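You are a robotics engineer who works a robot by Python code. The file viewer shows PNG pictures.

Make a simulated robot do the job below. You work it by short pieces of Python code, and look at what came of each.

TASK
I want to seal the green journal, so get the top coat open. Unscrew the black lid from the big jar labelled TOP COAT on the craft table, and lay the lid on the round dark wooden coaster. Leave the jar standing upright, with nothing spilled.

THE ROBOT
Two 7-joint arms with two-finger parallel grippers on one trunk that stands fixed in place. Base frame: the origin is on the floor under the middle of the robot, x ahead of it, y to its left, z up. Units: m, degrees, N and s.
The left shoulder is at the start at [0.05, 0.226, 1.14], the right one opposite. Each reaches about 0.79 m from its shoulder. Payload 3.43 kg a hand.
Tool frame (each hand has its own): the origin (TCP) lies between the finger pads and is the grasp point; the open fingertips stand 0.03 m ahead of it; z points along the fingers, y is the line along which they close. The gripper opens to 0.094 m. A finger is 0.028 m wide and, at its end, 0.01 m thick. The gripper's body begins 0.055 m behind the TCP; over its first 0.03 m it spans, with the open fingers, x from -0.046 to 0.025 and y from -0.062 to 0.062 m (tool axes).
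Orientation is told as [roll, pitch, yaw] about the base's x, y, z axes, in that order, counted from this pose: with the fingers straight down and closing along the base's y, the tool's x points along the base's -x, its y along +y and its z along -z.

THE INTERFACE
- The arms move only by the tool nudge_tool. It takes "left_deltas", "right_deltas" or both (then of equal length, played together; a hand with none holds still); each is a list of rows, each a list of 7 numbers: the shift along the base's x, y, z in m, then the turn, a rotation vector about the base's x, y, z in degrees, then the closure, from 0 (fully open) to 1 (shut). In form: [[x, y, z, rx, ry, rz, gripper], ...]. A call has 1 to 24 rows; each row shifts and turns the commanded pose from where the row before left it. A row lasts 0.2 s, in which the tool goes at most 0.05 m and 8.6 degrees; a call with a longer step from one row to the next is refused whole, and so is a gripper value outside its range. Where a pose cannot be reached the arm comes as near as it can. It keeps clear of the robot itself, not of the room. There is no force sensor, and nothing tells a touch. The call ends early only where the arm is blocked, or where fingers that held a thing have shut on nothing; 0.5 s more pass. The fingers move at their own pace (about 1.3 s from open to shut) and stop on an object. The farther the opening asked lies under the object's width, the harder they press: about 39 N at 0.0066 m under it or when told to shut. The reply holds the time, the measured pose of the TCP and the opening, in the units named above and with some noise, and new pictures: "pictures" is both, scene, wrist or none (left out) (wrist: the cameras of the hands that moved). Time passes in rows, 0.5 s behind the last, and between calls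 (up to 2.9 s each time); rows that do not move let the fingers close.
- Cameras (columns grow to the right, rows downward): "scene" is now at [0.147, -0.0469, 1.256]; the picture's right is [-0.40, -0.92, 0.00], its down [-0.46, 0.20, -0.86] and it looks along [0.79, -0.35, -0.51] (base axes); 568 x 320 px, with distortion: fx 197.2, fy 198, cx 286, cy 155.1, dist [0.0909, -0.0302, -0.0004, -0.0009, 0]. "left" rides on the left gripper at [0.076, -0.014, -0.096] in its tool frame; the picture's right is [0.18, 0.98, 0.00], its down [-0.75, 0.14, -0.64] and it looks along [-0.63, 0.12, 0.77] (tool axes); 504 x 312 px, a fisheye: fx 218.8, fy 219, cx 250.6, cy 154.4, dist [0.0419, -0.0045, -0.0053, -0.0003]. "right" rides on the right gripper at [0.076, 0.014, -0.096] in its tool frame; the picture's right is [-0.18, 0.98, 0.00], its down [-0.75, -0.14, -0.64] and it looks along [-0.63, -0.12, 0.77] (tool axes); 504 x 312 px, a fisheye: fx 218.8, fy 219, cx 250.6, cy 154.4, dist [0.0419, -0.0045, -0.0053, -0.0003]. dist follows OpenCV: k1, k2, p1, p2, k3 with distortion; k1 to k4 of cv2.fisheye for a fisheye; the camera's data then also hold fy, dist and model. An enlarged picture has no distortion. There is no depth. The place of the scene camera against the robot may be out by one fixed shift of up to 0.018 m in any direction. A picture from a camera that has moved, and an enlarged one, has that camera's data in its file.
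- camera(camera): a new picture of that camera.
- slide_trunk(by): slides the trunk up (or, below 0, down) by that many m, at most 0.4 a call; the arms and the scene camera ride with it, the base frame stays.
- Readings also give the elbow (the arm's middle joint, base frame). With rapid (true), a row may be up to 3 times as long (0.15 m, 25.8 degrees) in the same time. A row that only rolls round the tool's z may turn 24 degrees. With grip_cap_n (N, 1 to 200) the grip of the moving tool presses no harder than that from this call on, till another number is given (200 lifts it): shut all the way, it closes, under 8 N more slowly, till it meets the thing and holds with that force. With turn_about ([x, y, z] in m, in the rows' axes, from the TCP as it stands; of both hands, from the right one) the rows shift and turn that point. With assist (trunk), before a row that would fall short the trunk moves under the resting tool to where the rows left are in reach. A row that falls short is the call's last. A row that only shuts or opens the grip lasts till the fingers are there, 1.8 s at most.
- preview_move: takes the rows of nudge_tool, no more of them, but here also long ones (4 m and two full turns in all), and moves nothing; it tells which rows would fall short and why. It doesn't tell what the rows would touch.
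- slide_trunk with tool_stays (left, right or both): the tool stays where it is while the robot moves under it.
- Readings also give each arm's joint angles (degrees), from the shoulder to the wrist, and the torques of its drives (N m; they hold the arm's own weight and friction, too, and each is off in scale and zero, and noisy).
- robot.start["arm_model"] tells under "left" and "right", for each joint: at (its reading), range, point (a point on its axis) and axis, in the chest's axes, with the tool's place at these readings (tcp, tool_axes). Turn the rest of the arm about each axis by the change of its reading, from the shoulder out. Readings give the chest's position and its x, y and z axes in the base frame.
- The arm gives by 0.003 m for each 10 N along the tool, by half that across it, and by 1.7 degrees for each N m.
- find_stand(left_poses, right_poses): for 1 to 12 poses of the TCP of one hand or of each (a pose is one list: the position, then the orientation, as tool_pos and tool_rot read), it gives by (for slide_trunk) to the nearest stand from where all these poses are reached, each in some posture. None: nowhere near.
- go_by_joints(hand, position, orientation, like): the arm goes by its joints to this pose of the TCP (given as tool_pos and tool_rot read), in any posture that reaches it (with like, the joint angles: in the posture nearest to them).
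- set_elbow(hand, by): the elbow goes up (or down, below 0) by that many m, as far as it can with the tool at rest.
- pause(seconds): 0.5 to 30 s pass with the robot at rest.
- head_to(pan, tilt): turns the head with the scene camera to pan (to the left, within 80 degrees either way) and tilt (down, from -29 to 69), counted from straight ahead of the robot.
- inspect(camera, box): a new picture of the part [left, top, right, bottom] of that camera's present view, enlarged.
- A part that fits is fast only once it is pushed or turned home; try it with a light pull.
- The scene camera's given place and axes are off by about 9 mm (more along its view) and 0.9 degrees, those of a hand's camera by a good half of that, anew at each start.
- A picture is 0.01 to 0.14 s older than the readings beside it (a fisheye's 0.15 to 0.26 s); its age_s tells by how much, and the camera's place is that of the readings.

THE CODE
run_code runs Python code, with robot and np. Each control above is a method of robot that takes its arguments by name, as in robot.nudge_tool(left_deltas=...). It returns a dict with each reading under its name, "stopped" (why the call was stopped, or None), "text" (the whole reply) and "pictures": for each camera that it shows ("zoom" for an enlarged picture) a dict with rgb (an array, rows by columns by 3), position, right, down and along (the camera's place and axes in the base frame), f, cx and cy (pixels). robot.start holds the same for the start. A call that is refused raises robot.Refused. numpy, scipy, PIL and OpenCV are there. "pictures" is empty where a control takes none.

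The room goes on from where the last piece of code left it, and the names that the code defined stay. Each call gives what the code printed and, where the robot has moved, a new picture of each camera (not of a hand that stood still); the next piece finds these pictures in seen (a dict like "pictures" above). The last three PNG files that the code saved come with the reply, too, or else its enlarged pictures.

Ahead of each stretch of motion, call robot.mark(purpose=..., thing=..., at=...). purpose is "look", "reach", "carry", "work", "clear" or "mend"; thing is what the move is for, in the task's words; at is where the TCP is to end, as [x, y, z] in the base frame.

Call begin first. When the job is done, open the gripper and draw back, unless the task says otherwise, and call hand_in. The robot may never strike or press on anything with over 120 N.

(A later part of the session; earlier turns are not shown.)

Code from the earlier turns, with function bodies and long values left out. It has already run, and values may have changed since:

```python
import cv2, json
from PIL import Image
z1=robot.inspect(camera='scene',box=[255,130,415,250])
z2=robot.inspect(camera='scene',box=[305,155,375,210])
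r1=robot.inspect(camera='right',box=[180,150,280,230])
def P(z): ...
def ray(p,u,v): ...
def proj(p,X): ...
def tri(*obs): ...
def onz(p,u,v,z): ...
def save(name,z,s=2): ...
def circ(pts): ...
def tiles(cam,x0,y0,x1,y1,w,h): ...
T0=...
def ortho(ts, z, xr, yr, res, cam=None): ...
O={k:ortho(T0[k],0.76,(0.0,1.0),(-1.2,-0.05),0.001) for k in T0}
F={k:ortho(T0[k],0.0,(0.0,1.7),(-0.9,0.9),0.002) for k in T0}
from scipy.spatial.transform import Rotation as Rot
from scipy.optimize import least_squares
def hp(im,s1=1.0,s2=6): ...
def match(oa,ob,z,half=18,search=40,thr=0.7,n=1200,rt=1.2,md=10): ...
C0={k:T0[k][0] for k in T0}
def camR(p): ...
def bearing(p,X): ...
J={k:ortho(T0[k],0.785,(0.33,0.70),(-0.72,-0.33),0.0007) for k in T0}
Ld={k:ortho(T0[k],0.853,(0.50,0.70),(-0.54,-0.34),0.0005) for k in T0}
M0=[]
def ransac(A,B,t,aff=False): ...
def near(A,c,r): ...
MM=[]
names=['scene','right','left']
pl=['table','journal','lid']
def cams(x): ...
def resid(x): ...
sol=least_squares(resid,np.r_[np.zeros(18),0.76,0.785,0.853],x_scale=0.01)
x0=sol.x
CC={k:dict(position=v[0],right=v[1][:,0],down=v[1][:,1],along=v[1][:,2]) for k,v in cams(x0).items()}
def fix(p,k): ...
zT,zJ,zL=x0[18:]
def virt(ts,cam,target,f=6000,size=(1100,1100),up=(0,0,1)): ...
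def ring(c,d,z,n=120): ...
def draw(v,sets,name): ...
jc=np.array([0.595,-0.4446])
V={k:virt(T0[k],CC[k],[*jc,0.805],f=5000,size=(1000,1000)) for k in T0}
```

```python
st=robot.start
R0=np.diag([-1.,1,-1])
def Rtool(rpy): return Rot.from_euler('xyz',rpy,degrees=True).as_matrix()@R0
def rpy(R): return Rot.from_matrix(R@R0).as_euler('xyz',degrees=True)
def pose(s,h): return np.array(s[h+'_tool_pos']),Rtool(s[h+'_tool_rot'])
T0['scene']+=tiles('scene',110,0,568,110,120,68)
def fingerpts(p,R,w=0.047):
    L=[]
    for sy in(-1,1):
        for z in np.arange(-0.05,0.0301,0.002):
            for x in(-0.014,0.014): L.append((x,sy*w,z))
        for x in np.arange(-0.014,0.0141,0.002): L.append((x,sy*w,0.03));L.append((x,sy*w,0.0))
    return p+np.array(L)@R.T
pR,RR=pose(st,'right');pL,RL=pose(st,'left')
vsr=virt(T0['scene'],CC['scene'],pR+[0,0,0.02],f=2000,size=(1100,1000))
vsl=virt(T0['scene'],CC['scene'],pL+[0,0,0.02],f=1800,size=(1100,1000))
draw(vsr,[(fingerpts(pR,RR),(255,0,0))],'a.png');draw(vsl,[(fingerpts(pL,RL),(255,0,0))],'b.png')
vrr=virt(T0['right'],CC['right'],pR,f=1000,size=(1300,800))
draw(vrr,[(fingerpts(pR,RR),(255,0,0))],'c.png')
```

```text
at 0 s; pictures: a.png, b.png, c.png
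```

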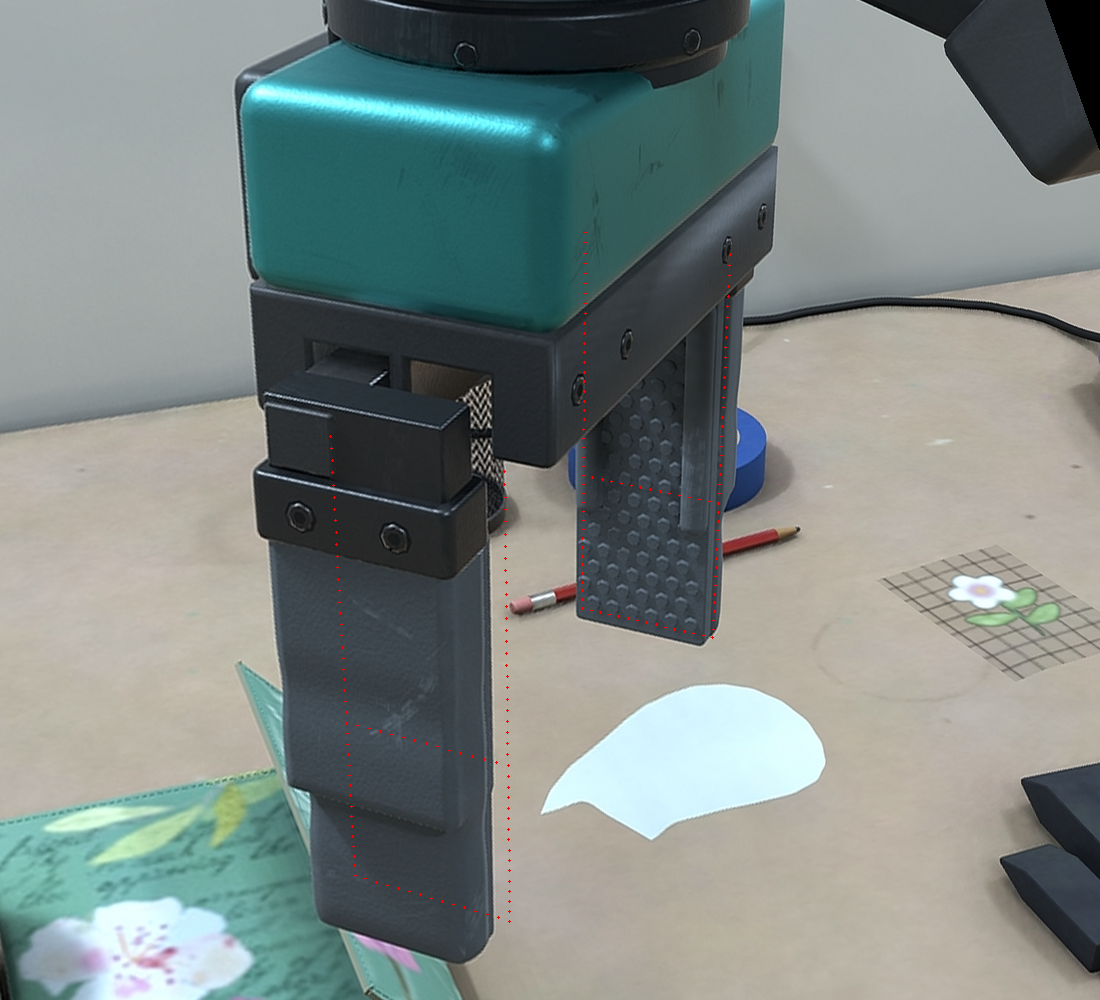

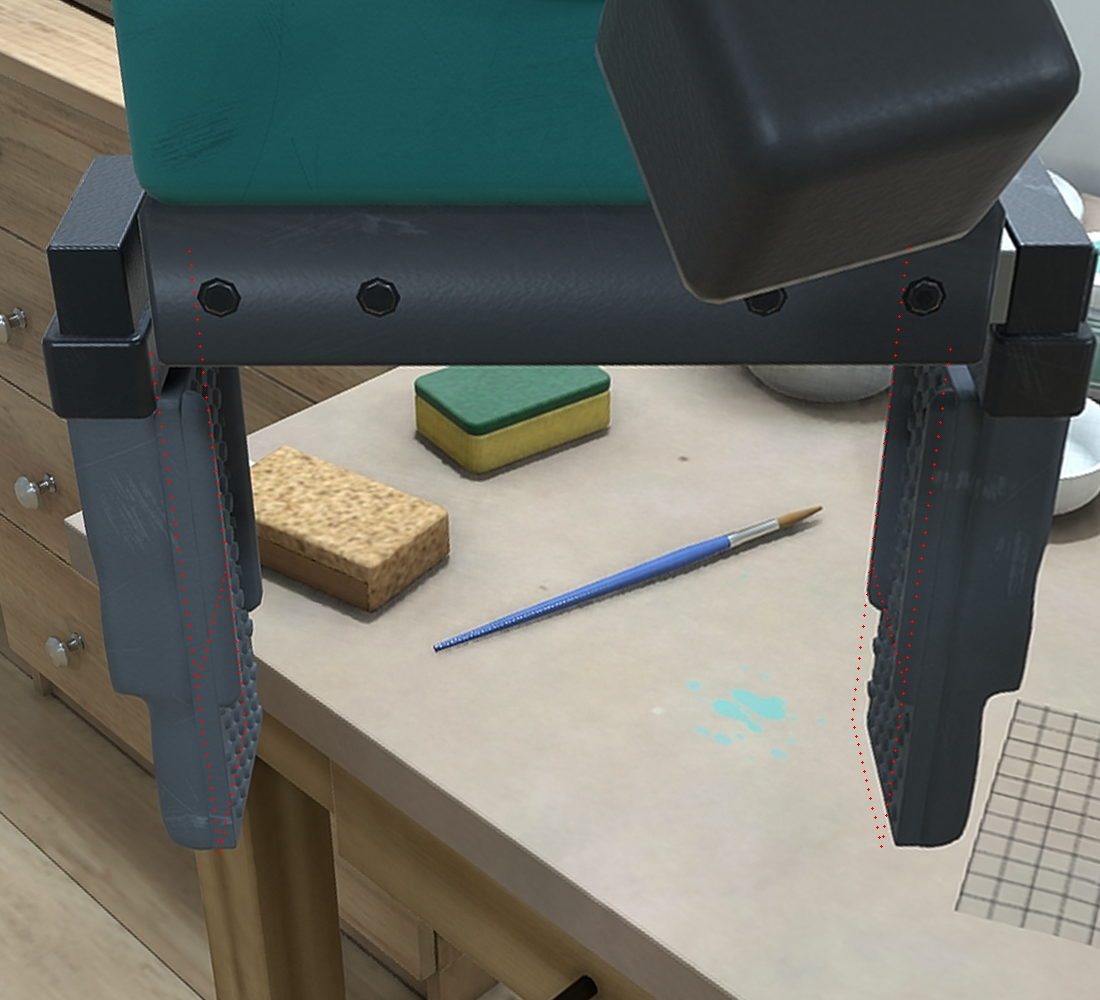

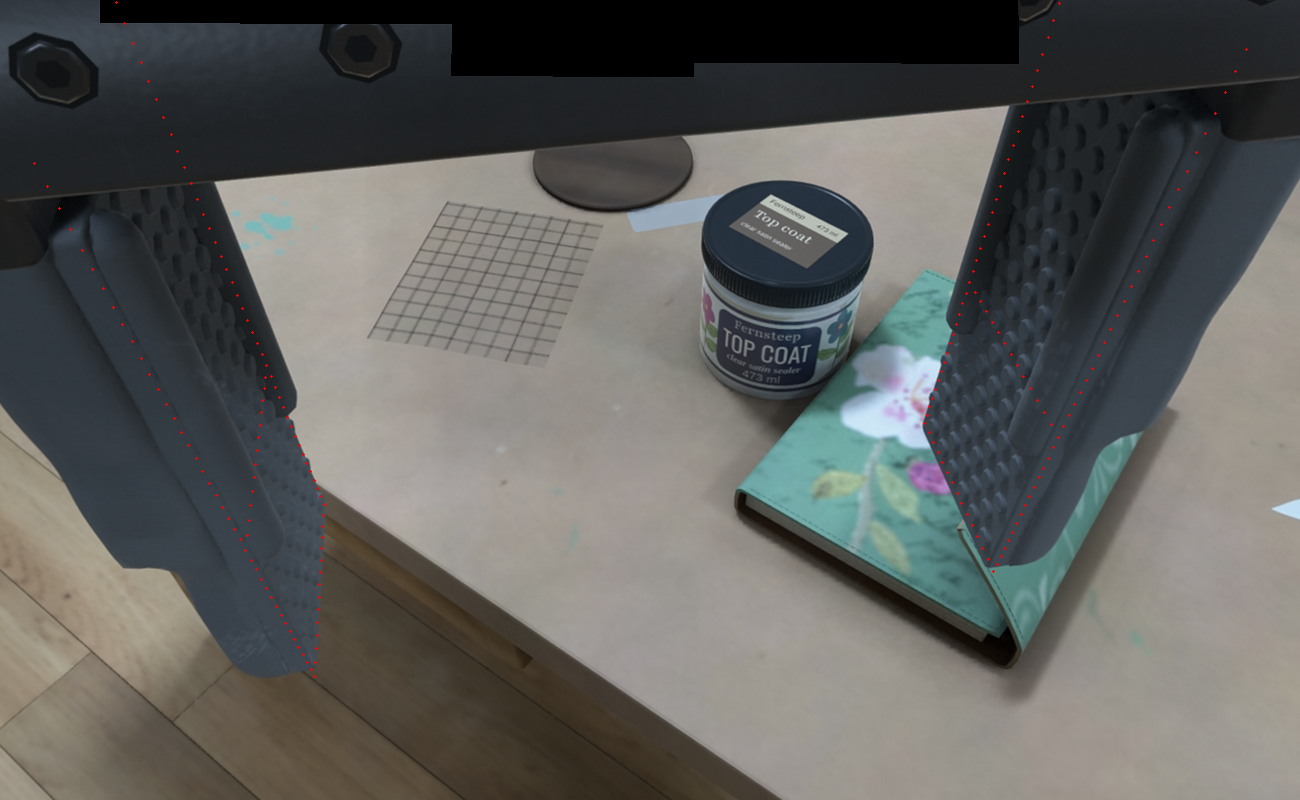

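```python
def grid(o,step=0.02):
    im,xs,ys=o;im=im.copy();res=xs[0]-xs[1]
    for x in np.arange(np.ceil(xs[-1]/step)*step,xs[0],step):
        r=int(round((xs[0]-x)/res));im[r:r+1,::4]=(255,0,0);cv2.putText(im,'%.2f'%x,(0,r),0,0.4,(255,255,0))
    for y in np.arange(np.ceil(ys[-1]/step)*step,ys[0],step):
        c=int(round((ys[0]-y)/res));im[::4,c:c+1]=(255,0,0);cv2.putText(im,'%.2f'%y,(c,12),0,0.4,(255,255,0))
    return im
Image.fromarray(grid(ortho(T0['right'],zJ,(0.34,0.70),(-0.66,-0.26),0.0004,CC['right']))).save('a.png')
Image.fromarray(np.hstack([grid(ortho(T0[k],zT+0.005,(0.70,0.88),(-0.46,-0.29),0.00025,CC[k])) for k in('scene','right')])).save('b.png')
v=virt(T0['scene'],CC['scene'],pR+[-0.03,0,0.10],f=1500,size=(1100,1000));vsr2=v
def box(lo,hi,n=15):
    L=[]
    for ax in range(3):
        o=[i for i in range(3) if i!=ax]
        for a in(lo,hi):
            for b in(lo,hi):
                for t in np.linspace(lo[ax],hi[ax],n):
                    p=[0,0,0];p[ax]=t;p[o[0]]=a[o[0]];p[o[1]]=b[o[1]];L.append(p)
    return np.array(L)
camT={'right':(np.array([0.076,0.014,-0.096]),np.array([[-0.18,0.98,0],[-0.75,-0.14,-0.64],[-0.63,-0.12,0.77]]).T),'left':(np.array([0.076,-0.014,-0.096]),np.array([[0.18,0.98,0],[-0.75,0.14,-0.64],[-0.63,0.12,0.77]]).T)}
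hb=box((-0.017,-0.017,-0.04),(0.017,0.017,0.0))
draw(v,[(pR+(camT['right'][0]+hb@camT['right'][1].T)@RR.T,(255,0,0)),(pR+box((-0.046,-0.047,-0.10),(0.025,0.047,-0.055))@RR.T,(255,255,0))],'c.png')
```

```text
at 0 s; pictures: a.png, b.png, c.png
```

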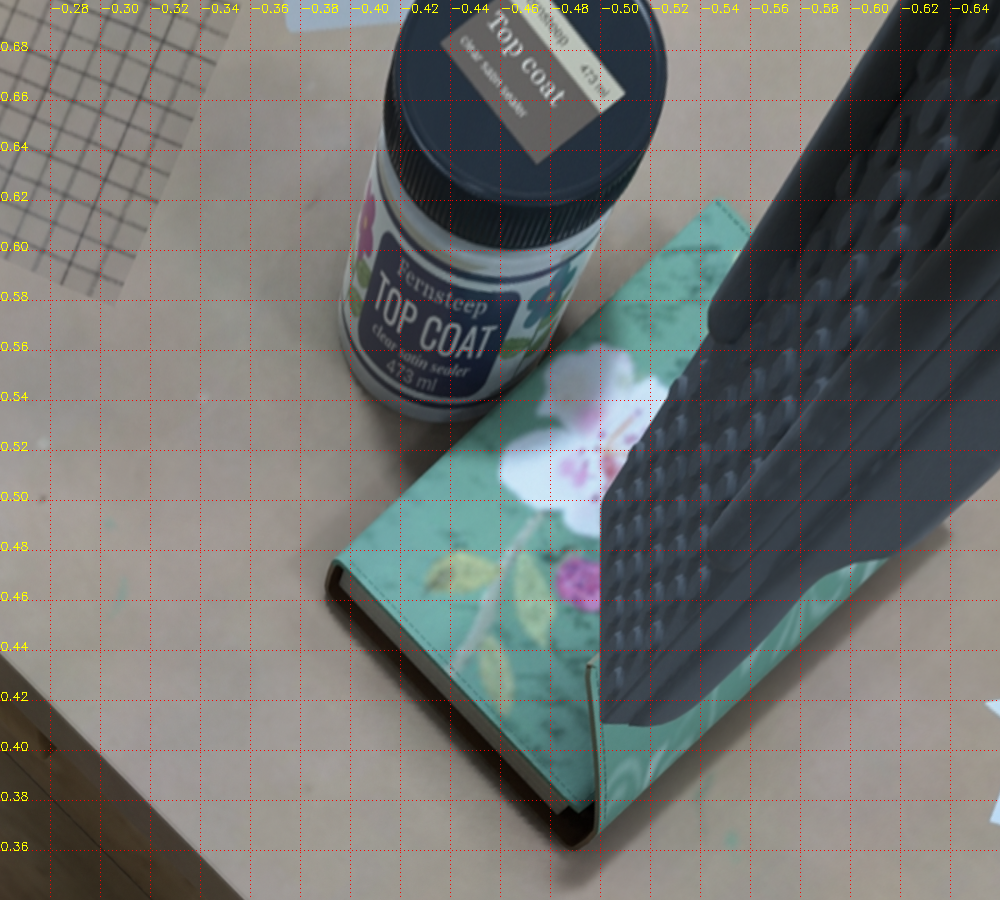

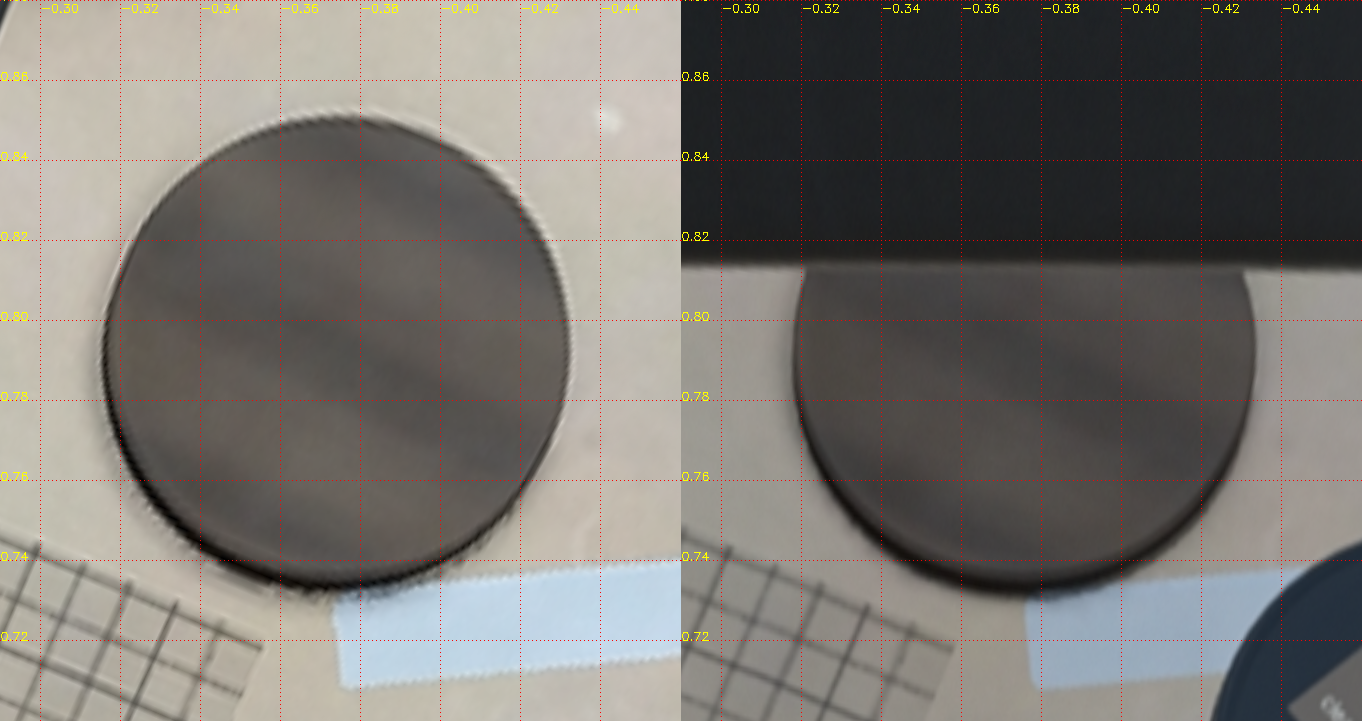

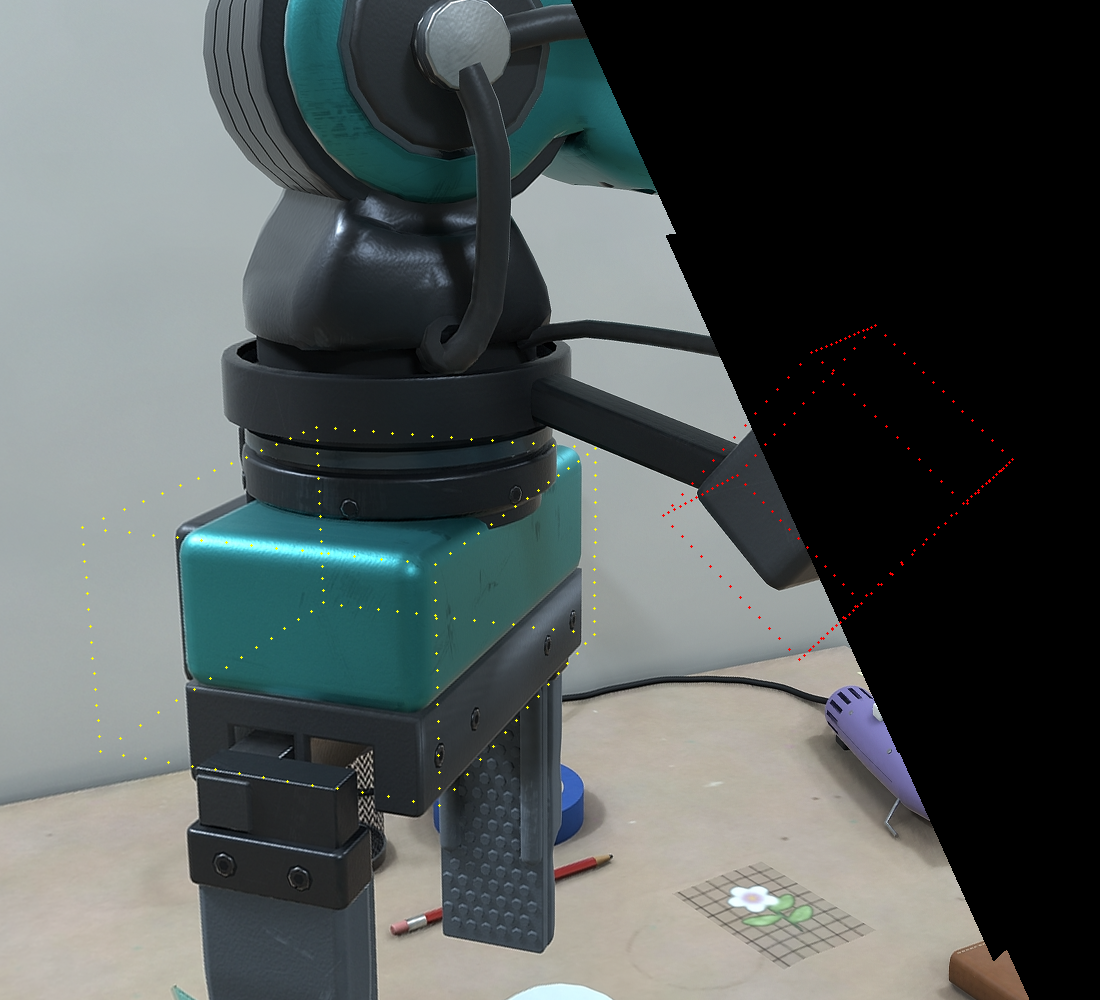

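```python
from scipy.spatial.transform import Slerp
AM=robot.start['arm_model']
def fk(h,q,chest=(0,0,1.14),all=False):
    m=AM[h];R=np.eye(3);t=np.zeros(3);pts=[];axs=[]
    for i in range(7):
        a=np.array(m['axis'][i]);a/=np.linalg.norm(a);p=np.array(m['point'][i])
        pts.append(R@p+t+chest);axs.append(R@a)
        Ri=Rot.from_rotvec(a*np.radians(q[i]-m['at'][i])).as_matrix()
        t=t+R@(p-Ri@p);R=R@Ri
    P_=R@np.array(m['tcp'])+t+chest;R_=R@np.array(m['tool_axes']).T
    return (P_,R_,np.array(pts),np.array(axs)) if all else (P_,R_)
def side(yaw,pitch):
    y,p=np.radians([yaw,pitch]);z=np.array([np.cos(y)*np.cos(p),np.sin(y)*np.cos(p),-np.sin(p)]);x=np.array([np.cos(y)*np.sin(p),np.sin(y)*np.sin(p),np.cos(p)])
    return np.stack([x,np.cross(z,x),z],1)
def Rz(a): return Rot.from_euler('z',a,degrees=True).as_matrix()
def top(yaw): return Rz(yaw)@R0
def rows(p0,R0_,path,g):
    out=[];p,R=np.array(p0),R0_
    for i,(q,S) in enumerate(path):
        gi=g[i] if np.ndim(g) else g
        out.append([*map(float,q-p),*map(float,Rot.from_matrix(S@R.T).as_rotvec(degrees=True)),float(gi)]);p,R=np.array(q),S
    return out
def ease(n,a=0.2):
    t=(np.arange(n)+0.5)/n;v=np.minimum(1,np.minimum(t,1-t)/a);return np.cumsum(v)/v.sum()
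def mx(r): r=np.array(r);return len(r),np.linalg.norm(r[:,:3],axis=1).max().round(4),np.linalg.norm(r[:,3:6],axis=1).max().round(2)
def line(p0,Ra,p1,Rb,n,a=0.2):
    rv=Rot.from_matrix(Rb@Ra.T).as_rotvec()
    return [(p0+(p1-p0)*s,Rot.from_rotvec(rv*s).as_matrix()@Ra) for s in ease(n,a)]
jc=np.array([0.5947,-0.4453])
Rg=side(-42,10);G=np.array([*jc,zT+0.045]);pg=G-Rg[:,2]*0.019
ppre=pg-Rg[:,2]*0.09+[0,0,0.02]
print(Rot.from_matrix(Rg@RR.T).as_rotvec(degrees=True),pg,ppre)
path=line(pR,RR,ppre,Rg,24,0.12);rr=rows(pR,RR,path,0);print(mx(rr))
pv=robot.preview_move(right_deltas=rr);print(pv['text'],pv.keys())
cz=np.array([0.7935,-0.3755,zT+0.005])
for pit in (20,25,30,35):
    Rc=side(-11,pit);pc=cz+[0,0,0.02]-Rc[:,2]*0.018
    print(pit,robot.find_stand(right_poses=[[*map(float,pc),*map(float,rpy(Rc))]])['text'])
```

```text
[-92.5066  35.3996 110.2321] [ 0.5808 -0.4328  0.8068] [ 0.5149 -0.3735  0.8424]
(24, np.float64(0.0171), np.float64(7.02))
right hand would fall short: row 15, 16, 17, 18, 19, 20, 21, 22, 23 (row 15: joint 2, 7 at its end (1 is at the shoulder); short by 0.009 m and 4.0 degrees; another posture of the arm reaches the last pose; with assist the robot looks for a place from which the rows are in reach) dict_keys(['stopped', 'text', 'right hand would fall short', 'pictures'])
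20 by: None
25 by: None
30 by: None
35 by: None
at 0 s; pictures: scene
```

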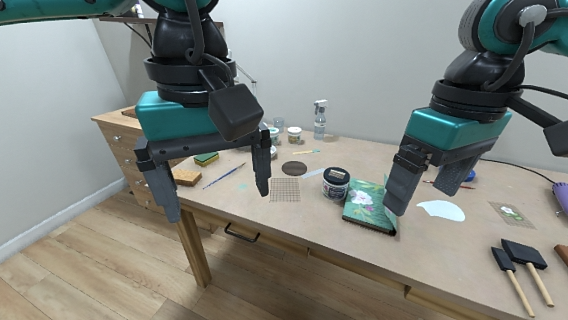

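```python
def PO(p,R): return [*map(float,p),*map(float,rpy(R))]
u=np.array([0.7435,-0.1495,0]);u/=np.linalg.norm(u)
for pit in (10,15,20,25,30):
    o=[]
    for back in (0,0.005,0.01,0.02,0.03,0.04,0.06):
        Rc=side(-11.4,pit);pc=cz+[0,0,0.02]-Rc[:,2]*0.02-u*back
        w=pc-Rc[:,2]*0.19
        r=robot.find_stand(right_poses=[PO(pc,Rc)])
        by=r.get('by')
        o.append((back,by,round(float(np.linalg.norm(w-[0.05,-0.226,1.14+(by if by is not None else -0.168)])),4)))
    print(pit,o)
print(r)
for q4 in (2,10,20,30):
    q=np.array(AM['right']['at']);q[3]=q4
    _,_,pts,_=fk('right',q,all=True);print(q4,np.linalg.norm(pts[5]-pts[1]))
```

```text
10 [(0, None, 0.5721), (0.005, None, 0.5673), (0.01, None, 0.5625), (0.02, None, 0.5529), (0.03, -0.1, 0.5661), (0.04, -0.1, 0.5569), (0.06, -0.1, 0.5386)]
15 [(0, None, 0.5715), (0.005, None, 0.5666), (0.01, None, 0.5618), (0.02, None, 0.5521), (0.03, -0.1, 0.5631), (0.04, -0.1, 0.5538), (0.06, -0.1, 0.5352)]
20 [(0, None, 0.5731), (0.005, None, 0.5682), (0.01, None, 0.5633), (0.02, None, 0.5535), (0.03, -0.1, 0.5622), (0.04, -0.1, 0.5528), (0.06, -0.1, 0.534)]
25 [(0, None, 0.5767), (0.005, None, 0.5718), (0.01, None, 0.5669), (0.02, None, 0.5571), (0.03, -0.1, 0.5636), (0.04, -0.1, 0.5541), (0.06, -0.1, 0.535)]
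30 [(0, None, 0.5825), (0.005, None, 0.5776), (0.01, None, 0.5726), (0.02, None, 0.5627), (0.03, -0.1, 0.5671), (0.04, -0.1, 0.5575), (0.06, -0.1, 0.5383)]
{'stopped': None, 'text': 'by: -0.1', 'by': -0.1, 'pictures': {}}
2 0.5984296237221383
10 0.5990360297914471
20 0.5956920837326894
30 0.587815803407449
at 0 s; pictures: scene
```

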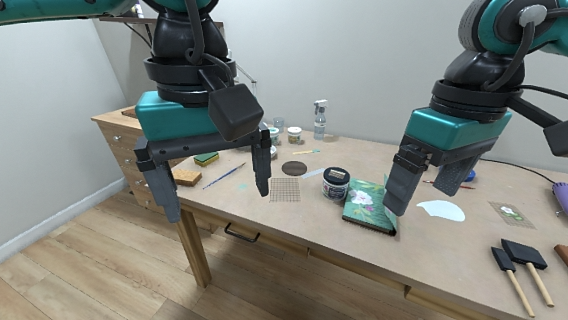

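```python
def line2(p0,Ra,p1,Rb,n,roll_sign,a=0.2,ss=None):
    # swing of the tool axis + roll about it in a chosen sense
    ax=np.cross(Ra[:,2],Rb[:,2]);ang=np.arctan2(np.linalg.norm(ax),Ra[:,2]@Rb[:,2]);ax=ax/np.linalg.norm(ax)*ang
    Rs=Rot.from_rotvec(ax).as_matrix()@Ra;D=Rs.T@Rb;roll=np.degrees(np.arctan2(D[1,0],D[0,0]))
    if np.sign(roll)!=roll_sign: roll+=360*roll_sign
    return [(p0+(p1-p0)*s,Rot.from_rotvec(ax*s).as_matrix()@Ra@Rz(roll*s)) for s in (ease(n,a) if ss is None else ss)]
base=line2(pR,RR,ppre,Rg,8,+1,0.01)
print(mx(rows(pR,RR,base,0)))
print(robot.preview_move(right_deltas=rows(pR,RR,base+[(pg,Rg)],0))['text'])
Rc=side(-11.4,25)
for back in (0,-0.01,-0.02,-0.03,-0.05):
    pc=cz+[0,0,0.02+0.165]-Rc[:,2]*0.02-u*back
    print(back,np.linalg.norm(pc-Rc[:,2]*0.19-[0.05,-0.226,1.14]).round(4),robot.preview_move(right_deltas=rows(pR,RR,base+[(pg,Rg),(pc,Rc)],0))['text'])
```

```text
(8, np.float64(0.0453), np.float64(29.46))
right hand would fall short: row 7, 8, 9 (row 7: joint 1, 2 at its end (1 is at the shoulder); short by 0.022 m and 13.0 degrees; another posture of the arm reaches the last pose; with assist the robot looks for a place from which the rows are in reach)
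0 0.5773 right hand would fall short: row 7, 8, 9, 10 (row 7: joint 1, 2 at its end (1 is at the shoulder); short by 0.022 m and 13.0 degrees; another posture of the arm reaches the last pose; with assist the robot looks for a place from which the rows are in reach)
-0.01 0.5871 right hand would fall short: row 7, 8, 9, 10 (row 7: joint 1, 2 at its end (1 is at the shoulder); short by 0.022 m and 13.0 degrees; another posture of the arm reaches the last pose; with assist the robot looks for a place from which the rows are in reach)
-0.02 0.597 right hand would fall short: row 7, 8, 9, 10 (row 7: joint 1, 2 at its end (1 is at the shoulder); short by 0.022 m and 13.0 degrees; another posture of the arm reaches the last pose; with assist the robot looks for a place from which the rows are in reach)
-0.03 0.6068 right hand would fall short: row 7, 8, 9, 10 (row 7: joint 1, 2 at its end (1 is at the shoulder); short by 0.022 m and 13.0 degrees; the last pose is in reach with the trunk moved by -0.05 m; with assist the robot looks for a place from which the rows are in reach)
-0.05 0.6265 right hand would fall short: row 7, 8, 9, 10 (row 7: joint 1, 2 at its end (1 is at the shoulder); short by 0.022 m and 13.0 degrees; no clear posture reaches the last pose from here; with assist the robot looks for a place from which the rows are in reach)
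at 0 s; pictures: scene
```

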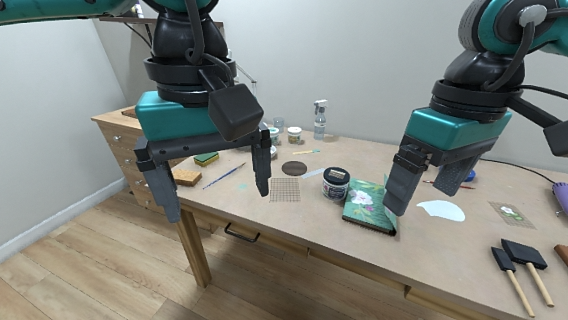

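```python
def swivel(h,q):
    _,_,pts,_=fk(h,q,all=True);s,e,w=pts[1],pts[3],pts[5];n=(w-s)/np.linalg.norm(w-s)
    d=np.array([0,0,-1.]);d-=n*(d@n);d/=np.linalg.norm(d);o=np.cross(n,d)*(1 if h=='left' else -1)
    return np.degrees(np.arctan2((e-s)@o,(e-s)@d))
def ik(h,p,R,q0,sw=None,cz_=1.14):
    rg=np.array(AM[h]['range'])
    def f(q):
        P_,R_=fk(h,q,(0,0,cz_));r=np.r_[(P_-p)*100,Rot.from_matrix(R_@R.T).as_rotvec()*20]
        return np.r_[r,(swivel(h,q)-sw)*0.02] if sw is not None else np.r_[r,(q-q0)*1e-4]
    s=least_squares(f,np.clip(q0,rg[:,0]+.1,rg[:,1]-.1),bounds=(rg[:,0],rg[:,1]),max_nfev=60)
    return s.x,np.linalg.norm(s.fun[:6])
def iks(h,p,R,sw,cz_=1.14,n=6):
    out=[];rs=np.random.RandomState(0)
    for i in range(n):
        q0=np.r_[50,30,0,70,rs.uniform(-150,150),rs.uniform(-90,90),rs.uniform(-150,150)]
        q,e=ik(h,p,R,q0,sw,cz_)
        if e<0.02 and abs(swivel(h,q)-sw)<3 and not any(np.abs(q-o).max()<5 for o in out): out.append(q)
    return out
print('sw now',swivel('right',AM['right']['at']),swivel('left',AM['left']['at']))
for sw in (30,60,80):
    for nm,p,R,c in (('pre',ppre,Rg,1.14),('grasp',pg,Rg,1.14),('grasp low',pg,Rg,0.975),('mid',np.array([0.42,-0.12,0.88]),side(40,10),1.14),('mid2',np.array([0.42,-0.12,0.88]),side(-10,10),1.14),('coaster',cz+[0,0,0.02]-Rc[:,2]*0.02,Rc,0.975)):
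        for q in iks('right',p,R,sw,c,4): print(sw,nm,q.round(0),fk('right',q,(0,0,c),True)[2][3])
```

```text
sw now 104.17977998101851 105.44375527421914
30 pre [  5.  22. -17.  99. 128.  63.  77.] [ 0.095  -0.3357  0.8597]
30 pre [   5.   22.  -17.   99.  -52.  -63. -103.] [ 0.095  -0.3357  0.8597]
30 grasp [ 17.  21. -13.  74. 125.  48.  85.] [ 0.1498 -0.3306  0.8722]
30 grasp [ 17.  21. -13.  74. -55. -48. -95.] [ 0.1498 -0.3306  0.8722]
30 grasp low [ 23.  27.  -9.  98. 148.  64.  56.] [ 0.173  -0.3598  0.7309]
30 grasp low [  23.   27.   -9.   98.  -32.  -64. -124.] [ 0.173  -0.3598  0.7309]
30 mid [ -13.   25.  -12.  123. -122.   28.  -36.] [ 0.0071 -0.3495  0.8652]
30 mid [-13.  25. -12. 123.  58. -28. 144.] [ 0.0071 -0.3495  0.8652]
30 mid2 [  8.  26. -57. 122. 125.  77.  74.] [ 0.1007 -0.3448  0.8645]
60 pre [ 18.  42. -44.  99. 142.  79.  94.] [ 0.1386 -0.417   0.9204]
60 pre [ 18.  42. -44.  99. -38. -79. -86.] [ 0.1386 -0.417   0.9204]
60 grasp [ 26.  37. -42.  74. 140.  62. 100.] [ 0.1729 -0.3971  0.9205]
60 grasp [ 26.  37. -42.  74. -40. -62. -80.] [ 0.1729 -0.3971  0.9205]
60 grasp low [ 33.  47. -36.  98. 159.  75.  78.] [ 0.1814 -0.441   0.8046]
60 grasp low [  33.   47.  -36.   98.  -21.  -75. -102.] [ 0.1814 -0.441   0.8046]
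60 mid [   0.   49.  -35.  123.    3.  -12. -145.] [ 0.0665 -0.4461  0.9306]
60 mid2 [ 37.  34. -87. 122. 138.  97.  92.] [ 0.2075 -0.3802  0.9303]
60 coaster [  68.   27.  -54.   39. -154.   30.   36.] [ 0.3127 -0.3493  0.8833]
80 pre [ 36.  50. -70.  99. 153.  88. 107.] [ 0.1806 -0.4453  0.9745]
80 pre [ 36.  50. -70.  99. -27. -88. -73.] [ 0.1806 -0.4453  0.9745]
80 grasp [ 38.  44. -66.  74. 151.  69. 111.] [ 0.2005 -0.4228  0.9635]
80 grasp [ 38.  44. -66.  74. -29. -69. -69.] [ 0.2005 -0.4228  0.9635]
80 grasp low [ 52.  57. -65.  98. -11. -79. -87.] [ 0.198  -0.4702  0.8702]
80 mid [ 23.  60. -64. 123. -49. -20. -82.] [ 0.1228 -0.4798  0.989 ]
80 mid2 [  57.   32. -109.  122.  151.  107.  106.] [ 0.2715 -0.3699  0.9889]
80 coaster [  75.   30.  -76.   39. -146.   26.   48.] [ 0.3154 -0.3595  0.909 ]
at 0 s; pictures: none, as the robot has not moved
```

```python
Rg=side(-42,10);G=np.array([*jc,zT+0.044]);pg=G-Rg[:,2]*0.019
ppre=pg-Rg[:,2]*0.085+[0,0,0.03]
qpre,e=ik('right',ppre,Rg,np.array([25,45,-55,99,-33,-82,-80.]),68);print(qpre,e,ppre,rpy(Rg))
q0=np.array(AM['right']['at'])
hand=np.vstack([box((-0.014,-0.062,-0.055),(0.014,0.062,0.03),4),box((-0.046,-0.047,-0.23),(0.045,0.047,-0.055),4),box((0.06,0,-0.13),(0.11,0.04,-0.085),3)])
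for s in np.linspace(0,1,11):
    q=q0+(qpre-q0)*s;p,R,pts,_=fk('right',q,all=True);H=p+hand@R.T
    print(round(s,1),p,R[:,2],'minz %.3f'%H[:,2].min(),'toLeft %.3f'%np.linalg.norm(H[:,:2]-pL[:2],axis=1).min(),'tojar %.3f'%np.linalg.norm(H-[*jc,0.82],axis=1).min(),pts[3])
```

```text
[ 25.2304  46.0592 -52.9491  99.0872 -33.0851 -82.5715 -81.872 ] 4.324423935197121e-14 [ 0.5186 -0.3768  0.8506] [  0.  80. 138.]
0.0 [ 0.2658 -0.3118  1.0976] [ 0.      0.0001 -1.    ] minz 1.068 toLeft 0.218 tojar 0.407 [ 0.0381 -0.4985  1.2745]
0.1 [ 0.3141 -0.2763  1.0896] [ 0.155   0.3564 -0.9214] minz 1.037 toLeft 0.167 tojar 0.370 [ 0.0447 -0.5133  1.2395]
0.2 [ 0.3662 -0.2541  1.0971] [ 0.3318  0.613  -0.717 ] minz 1.032 toLeft 0.152 tojar 0.349 [ 0.0529 -0.5234  1.2031]
0.3 [ 0.4193 -0.2513  1.1094] [ 0.5177  0.7276 -0.4501] minz 1.039 toLeft 0.190 tojar 0.336 [ 0.0627 -0.5287  1.1662]
0.4 [ 0.4698 -0.2677  1.1149] [ 0.6956  0.6928 -0.1901] minz 1.047 toLeft 0.207 tojar 0.311 [ 0.0739 -0.529   1.1294]
0.5 [ 0.5135 -0.2977  1.1047] [0.8462 0.5329 0.0059] minz 1.038 toLeft 0.230 tojar 0.274 [ 0.0862 -0.5243  1.0932]
0.6 [ 0.5461 -0.3326  1.0749] [0.9506 0.2918 0.1062] minz 0.986 toLeft 0.268 tojar 0.233 [ 0.0995 -0.5148  1.0585]
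0.7 [ 0.564  -0.3632  1.0272] [0.9939 0.0186 0.1085] minz 0.942 toLeft 0.265 tojar 0.189 [ 0.1134 -0.5006  1.0257]
0.8 [ 0.5652 -0.3827  0.9678] [ 0.9687 -0.2456  0.0363] minz 0.905 toLeft 0.231 tojar 0.143 [ 0.1276 -0.482   0.9953]
0.9 [ 0.5495 -0.3872  0.9059] [ 0.8772 -0.4748 -0.0718] minz 0.861 toLeft 0.197 tojar 0.081 [ 0.1418 -0.4595  0.968 ]
1.0 [ 0.5186 -0.3768  0.8506] [ 0.7319 -0.659  -0.1736] minz 0.815 toLeft 0.147 tojar 0.079 [ 0.1557 -0.4333  0.944 ]
at 0 s; pictures: none, as the robot has not moved
```

```python
ppre=pg-Rg[:,2]*0.095+[0,0,0.045]
qpre,e=ik('right',ppre,Rg,qpre,68)
robot.mark(purpose='reach',thing='big jar labelled TOP COAT',at=[*map(float,pg)])
s1=robot.go_by_joints(hand='right',position=[*map(float,ppre)],orientation=[*map(float,rpy(Rg))],like=[*map(float,qpre)])
print(ppre,qpre);print(s1['text'])
```

```text
[ 0.5113 -0.3702  0.8673] [ 25.6814  47.3269 -53.0847 103.3661 -31.8633 -85.4883 -83.7291]
time: 4.4
left_tool_pos: [0.3446, -0.0415, 1.124]
left_tool_rot: [0.0, 0.1, 0.1]
left_opening: 0.0941
left_joint angles: [117.2, 8.4, -86.4, 94.9, -62.4, 94.8, -91.4]
left_joint torques: [10.68, 2.33, 4.94, -2.92, 0.03, -0.04, 0.15]
left_elbow: [0.3162, 0.25, 1.2809]
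right_tool_pos: [0.511, -0.3704, 0.8683]
right_tool_rot: [-0.5, 79.9, 137.4]
right_opening: 0.094
right_joint angles: [24.6, 46.9, -51.6, 103.5, -32.3, -85.1, -84.5]
right_joint torques: [8.43, 5.33, 5.42, 4.14, -1.03, -0.02, -0.02]
right_elbow: [0.1544, -0.4364, 0.9486]
trunk travel left (down, up): [-0.168, 0.099]
chest position: [0.0001, -0.0004, 1.1398]
chest axes: [[1.0, 0.0, 0.0], [0.0, 1.0, 0.0], [0.0, 0.0, 1.0]]
head pan, tilt: [-23.7, 30.4]
at 4 s; pictures: scene, right
```

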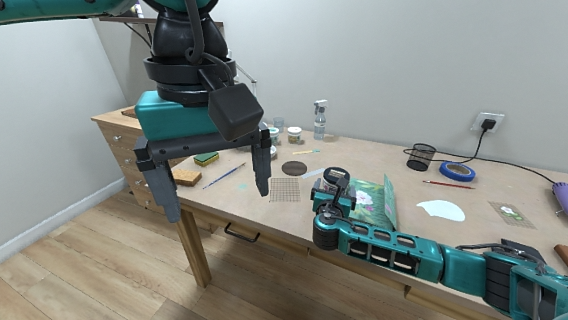

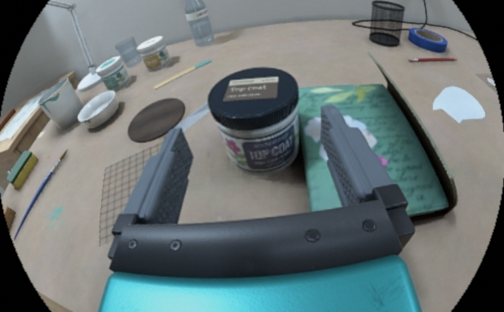

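```python
T1=tiles('right',20,20,500,260,85,85)
p1,R1=pose(s1,'right')
def he(s,h,pic):
    p,R=pose(s,h);return R.T@(pic['position']-p),R.T@camR(pic)
print(he(st,'right',C0['right']));print(he(s1,'right',T1[0]));print(he(st,'left',C0['left']))
def camdict(pos,R): return dict(position=pos,right=R[:,0],down=R[:,1],along=R[:,2])
HE={'right':(RR.T@(CC['right']['position']-pR),RR.T@camR(CC['right'])),'left':(RL.T@(CC['left']['position']-pL),RL.T@camR(CC['left']))}
print(HE)
def hcam(s,h):
    p,R=pose(s,h);return camdict(p+R@HE[h][0],R@HE[h][1])
c1=hcam(s1,'right')
v1=virt(T1,c1,[*jc,0.83],f=1200,size=(1400,900))
draw(v1,[(ring(jc,0.092,zL-0.002),(255,0,0)),(ring(jc,0.092,zL-0.016),(255,255,0)),(ring(jc,0.090,zT+0.004),(0,255,0)),(fingerpts(p1,R1),(255,0,0))],'a.png')
ll=robot.inspect(camera='left',box=[40,50,160,170]);save('b.png',ll)
```

```text
(array([ 0.0764,  0.0155, -0.0958]), array([[-0.1834, -0.7526, -0.6324],
       [ 0.983 , -0.1394, -0.1191],
       [ 0.0015, -0.6435,  0.7654]]))
(array([ 0.076 ,  0.0134, -0.0962]), array([[-0.184 , -0.7526, -0.6322],
       [ 0.9829, -0.1404, -0.119 ],
       [ 0.0008, -0.6433,  0.7656]]))
(array([ 0.0777, -0.0138, -0.0967]), array([[ 0.1861, -0.7516, -0.6328],
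       [ 0.9825,  0.1428,  0.1193],
       [ 0.0007, -0.6439,  0.7651]]))
{'right': (array([ 0.0804,  0.014 , -0.0921]), array([[-0.1789, -0.7608, -0.6238],
       [ 0.9839, -0.137 , -0.115 ],
       [ 0.002 , -0.6343,  0.7731]])), 'left': (array([ 0.0733, -0.0131, -0.0974]), array([[ 0.1863, -0.7581, -0.625 ],
       [ 0.9825,  0.1446,  0.1175],
       [ 0.0013, -0.6359,  0.7718]]))}
at 4 s; pictures: a.png, b.png
```

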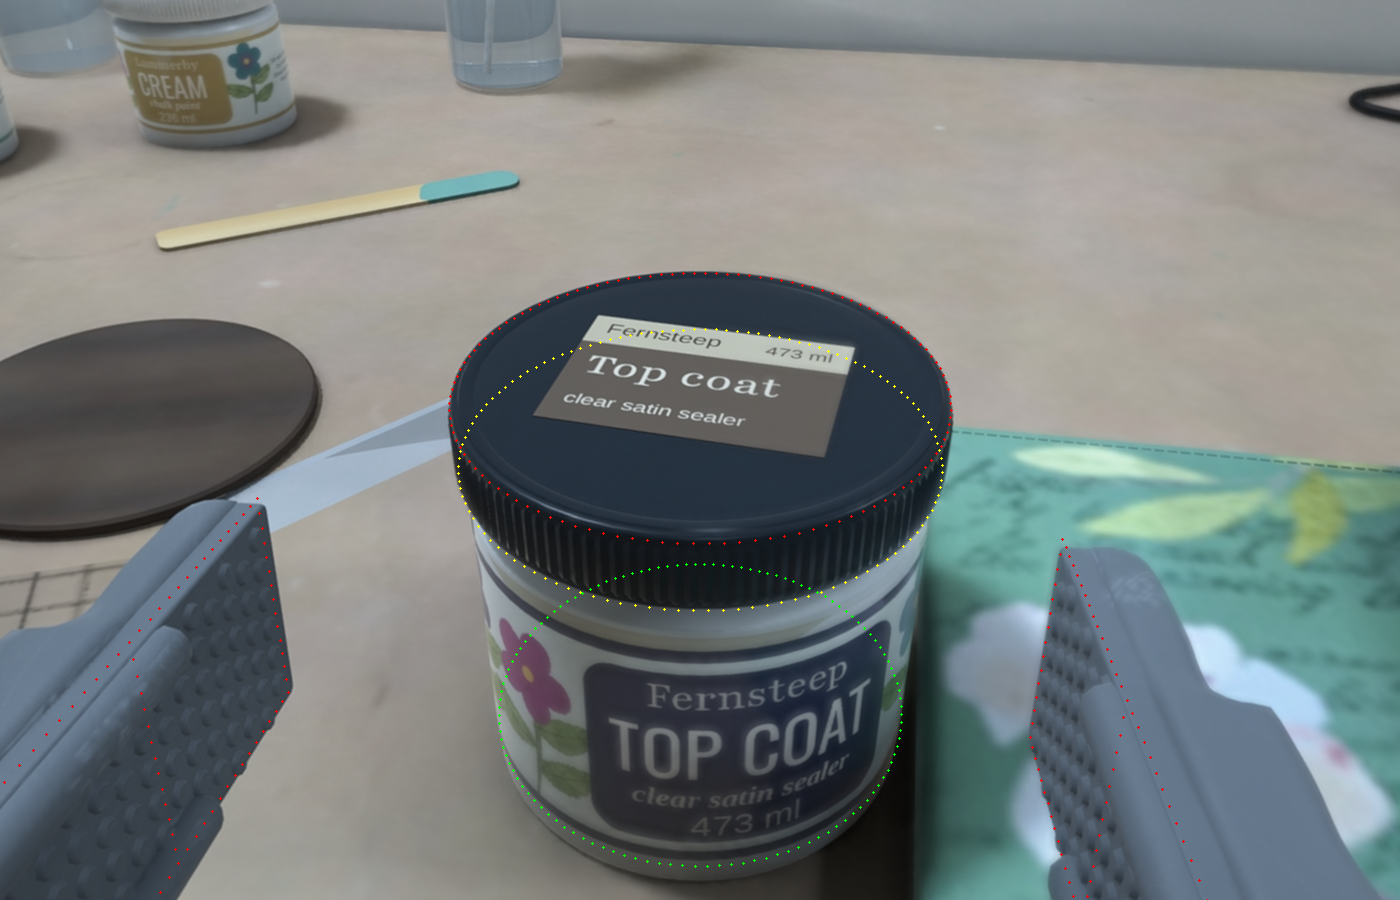

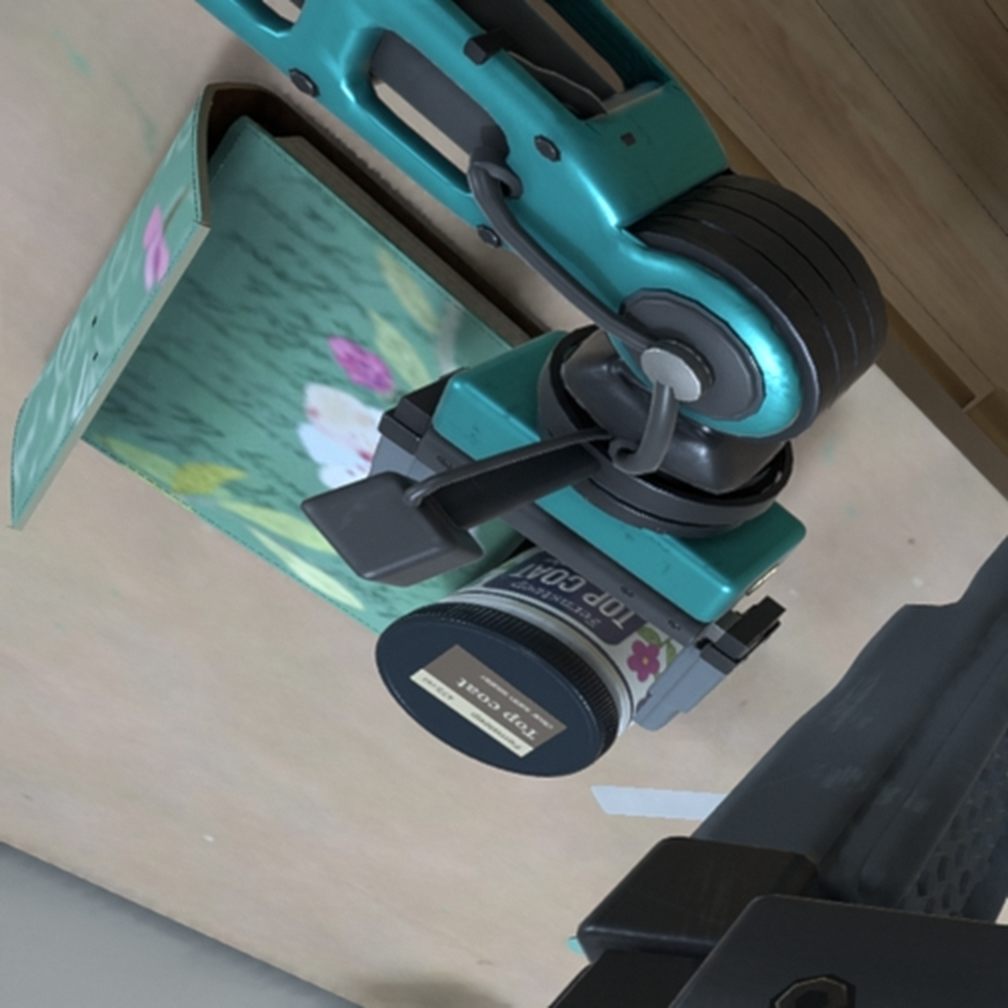

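```python
views={'scene':dict(t=T0['scene'],h='scene',s=st,c=CC['scene']),'right':dict(t=T0['right'],h='right',s=st,c=CC['right']),'left':dict(t=T0['left'],h='left',s=st,c=CC['left']),'r1':dict(t=T1,h='right',s=s1,c=c1)}
def addm(a,b,which=('table','journal','lid')):
    for nm,z,xr,yr,res,kw in (('table',zT,(0.2,1.05),(-0.9,-0.05),0.0008,dict(search=12,n=3000,md=8,half=14)),('journal',zJ,(0.36,0.66),(-0.68,-0.36),0.0006,dict(search=15)),('lid',zL,(0.53,0.66),(-0.51,-0.38),0.0004,dict(search=15,half=14,md=6))):
        if nm not in which: continue
        A,B=match(ortho(views[a]['t'],z,xr,yr,res,views[a]['c']),ortho(views[b]['t'],z,xr,yr,res,views[b]['c']),z,**kw)
        if nm=='table': k=~near(A,(0.50,-0.52),0.14)&~near(A,(0.64,-0.49),0.10)&((A[:,:2]-[0.5408,-0.1788])@[0.702,-0.712]>0.02)&~near(A,cz[:2],0.07)
        if nm=='journal': k=near(A,(0.50,-0.50),0.09)
        if nm=='lid': k=near(A,jc,0.034)
        A,B=A[k],B[k]
        if len(A)<6: continue
        m=ransac(A,B,{'table':0.0008,'journal':0.0005,'lid':0.0003}[nm],aff=nm!='table')
        print(nm,a,b,len(A),m.sum(),np.median(B[m]-A[m],0))
        MM.append((nm,a,b,bearing(views[a]['c'],A[m]),bearing(views[b]['c'],B[m])))
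addm('right','r1');addm('scene','r1');addm('left','r1')
NOM={h:(camT[h][0],he(st,h,C0[h])[1]) for h in('right','left')}
def solveBA():
    hv=[k for k in views if views[k]['h']!='scene']
    def unpack(x):
        c={'scene':(C0['scene']['position']+x[0:3],Rot.from_rotvec(x[3:6]).as_matrix()@camR(C0['scene']))}
        H={h:(NOM[h][0]+x[6+6*i:9+6*i],Rot.from_rotvec(x[9+6*i:12+6*i]).as_matrix()@NOM[h][1]) for i,h in enumerate(('right','left'))}
        tp={}
        for i,k in enumerate(hv):
            h=views[k]['h'];p,R=pose(views[k]['s'],h);d=x[21+6*i:27+6*i];p=p+d[:3];R=Rot.from_rotvec(d[3:]).as_matrix()@R
            c[k]=(p+R@H[h][0],R@H[h][1]);tp[k]=(p,R)
        return c,H,tp
    def res(x):
        c,H,tp=unpack(x);zs=dict(zip(pl,x[18:21]));zs['floor']=0;r=[]
        for nm,a,b,da,db in MM:
            d=da@c[a][1].T;X=c[a][0]+d*((zs[nm]-c[a][0][2])/d[:,2:3])
            e=(X-c[b][0])@c[b][1];e/=np.linalg.norm(e,axis=1,keepdims=True)
            r.append(((e-db)/(0.0006 if b in names else 0.0015)).ravel())
        r=np.concatenate(r);r=np.sign(r)*np.sqrt(np.log1p(r**2))
        pr=np.r_[[0.012]*3,[np.radians(0.7)]*3,([0.003]*3+[np.radians(0.4)]*3)*2]
        return np.r_[r,x[:18]/pr,x[21:]/np.tile([0.0006]*3+[np.radians(0.07)]*3,len(hv))]
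    s=least_squares(res,np.r_[np.zeros(18),zT,zJ,zL,np.zeros(6*len(hv))],x_scale=0.01)
    return s,unpack(s.x)
sol,(cs,H,tp)=solveBA()
print(sol.x[:18].reshape(3,6)*[1000,1000,1000,57.3,57.3,57.3],sol.x[18:21],'\n',sol.x[21:].reshape(-1,6)*[1000,1000,1000,57.3,57.3,57.3],np.sqrt(np.mean(sol.fun**2)))
print(np.sqrt(np.diag(np.linalg.inv(sol.jac.T@sol.jac)))[:21])
c1b=camdict(*cs['r1']);v1=virt(T1,c1b,[*jc,0.83],f=1200,size=(1400,900));zT2,zJ2,zL2=sol.x[18:21]
draw(v1,[(ring(jc,0.092,zL2-0.002),(255,0,0)),(ring(jc,0.092,zL2-0.016),(255,255,0)),(ring(jc,0.090,zT2+0.004),(0,255,0)),(fingerpts(*tp['r1']),(255,0,0))],'a.png')
print(fk('right',s1['right_joint angles'],s1['chest position']),R1)
```

```text
table right r1 71 62 [ 0.002  -0.0001  0.    ]
lid right r1 54 54 [ 0.0001 -0.0002  0.    ]
table scene r1 89 71 [ 0.0019 -0.0001  0.    ]
journal scene r1 81 71 [0.0001 0.0014 0.    ]
lid scene r1 72 66 [-0.0001 -0.0001  0.    ]
table left r1 41 18 [-0.0009  0.0041  0.    ]
journal left r1 97 79 [0.0002 0.0015 0.    ]
lid left r1 61 44 [-0.     -0.0002  0.    ]
[[-3.8195  6.5667 19.5046 -0.33    1.3235  0.0064]
 [ 4.2313 -0.4235  3.0336  0.0201  0.7932 -0.5137]
 [-2.1529  0.5119 -1.5276  0.1617  0.5752 -0.149 ]] [0.7586 0.7805 0.8469] 
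 [[ 0.0849 -0.0866 -0.3212  0.0926 -0.0982 -0.1146]
 [ 0.0862  0.0206  0.0609 -0.0056  0.0206  0.0045]
 [-0.1613  0.05    0.2834 -0.1617 -0.0111  0.1144]] 0.3029221937221703
[0.0014 0.0009 0.0016 0.0005 0.0006 0.0013 0.0012 0.0006 0.0013 0.0012 0.0009 0.0012 0.0014 0.001  0.0016 0.0013 0.0013 0.0018 0.001  0.001  0.0011]
(array([ 0.5106, -0.371 ,  0.8668]), array([[ 0.1311, -0.67  ,  0.7307],
       [-0.1179, -0.7423, -0.6596],
       [ 0.9843,  0.0003, -0.1763]])) [[ 0.1291 -0.6705  0.7306]
 [-0.1187 -0.7419 -0.6599]
 [ 0.9845 -0.0015 -0.1754]]
at 4 s; pictures: a.png
```

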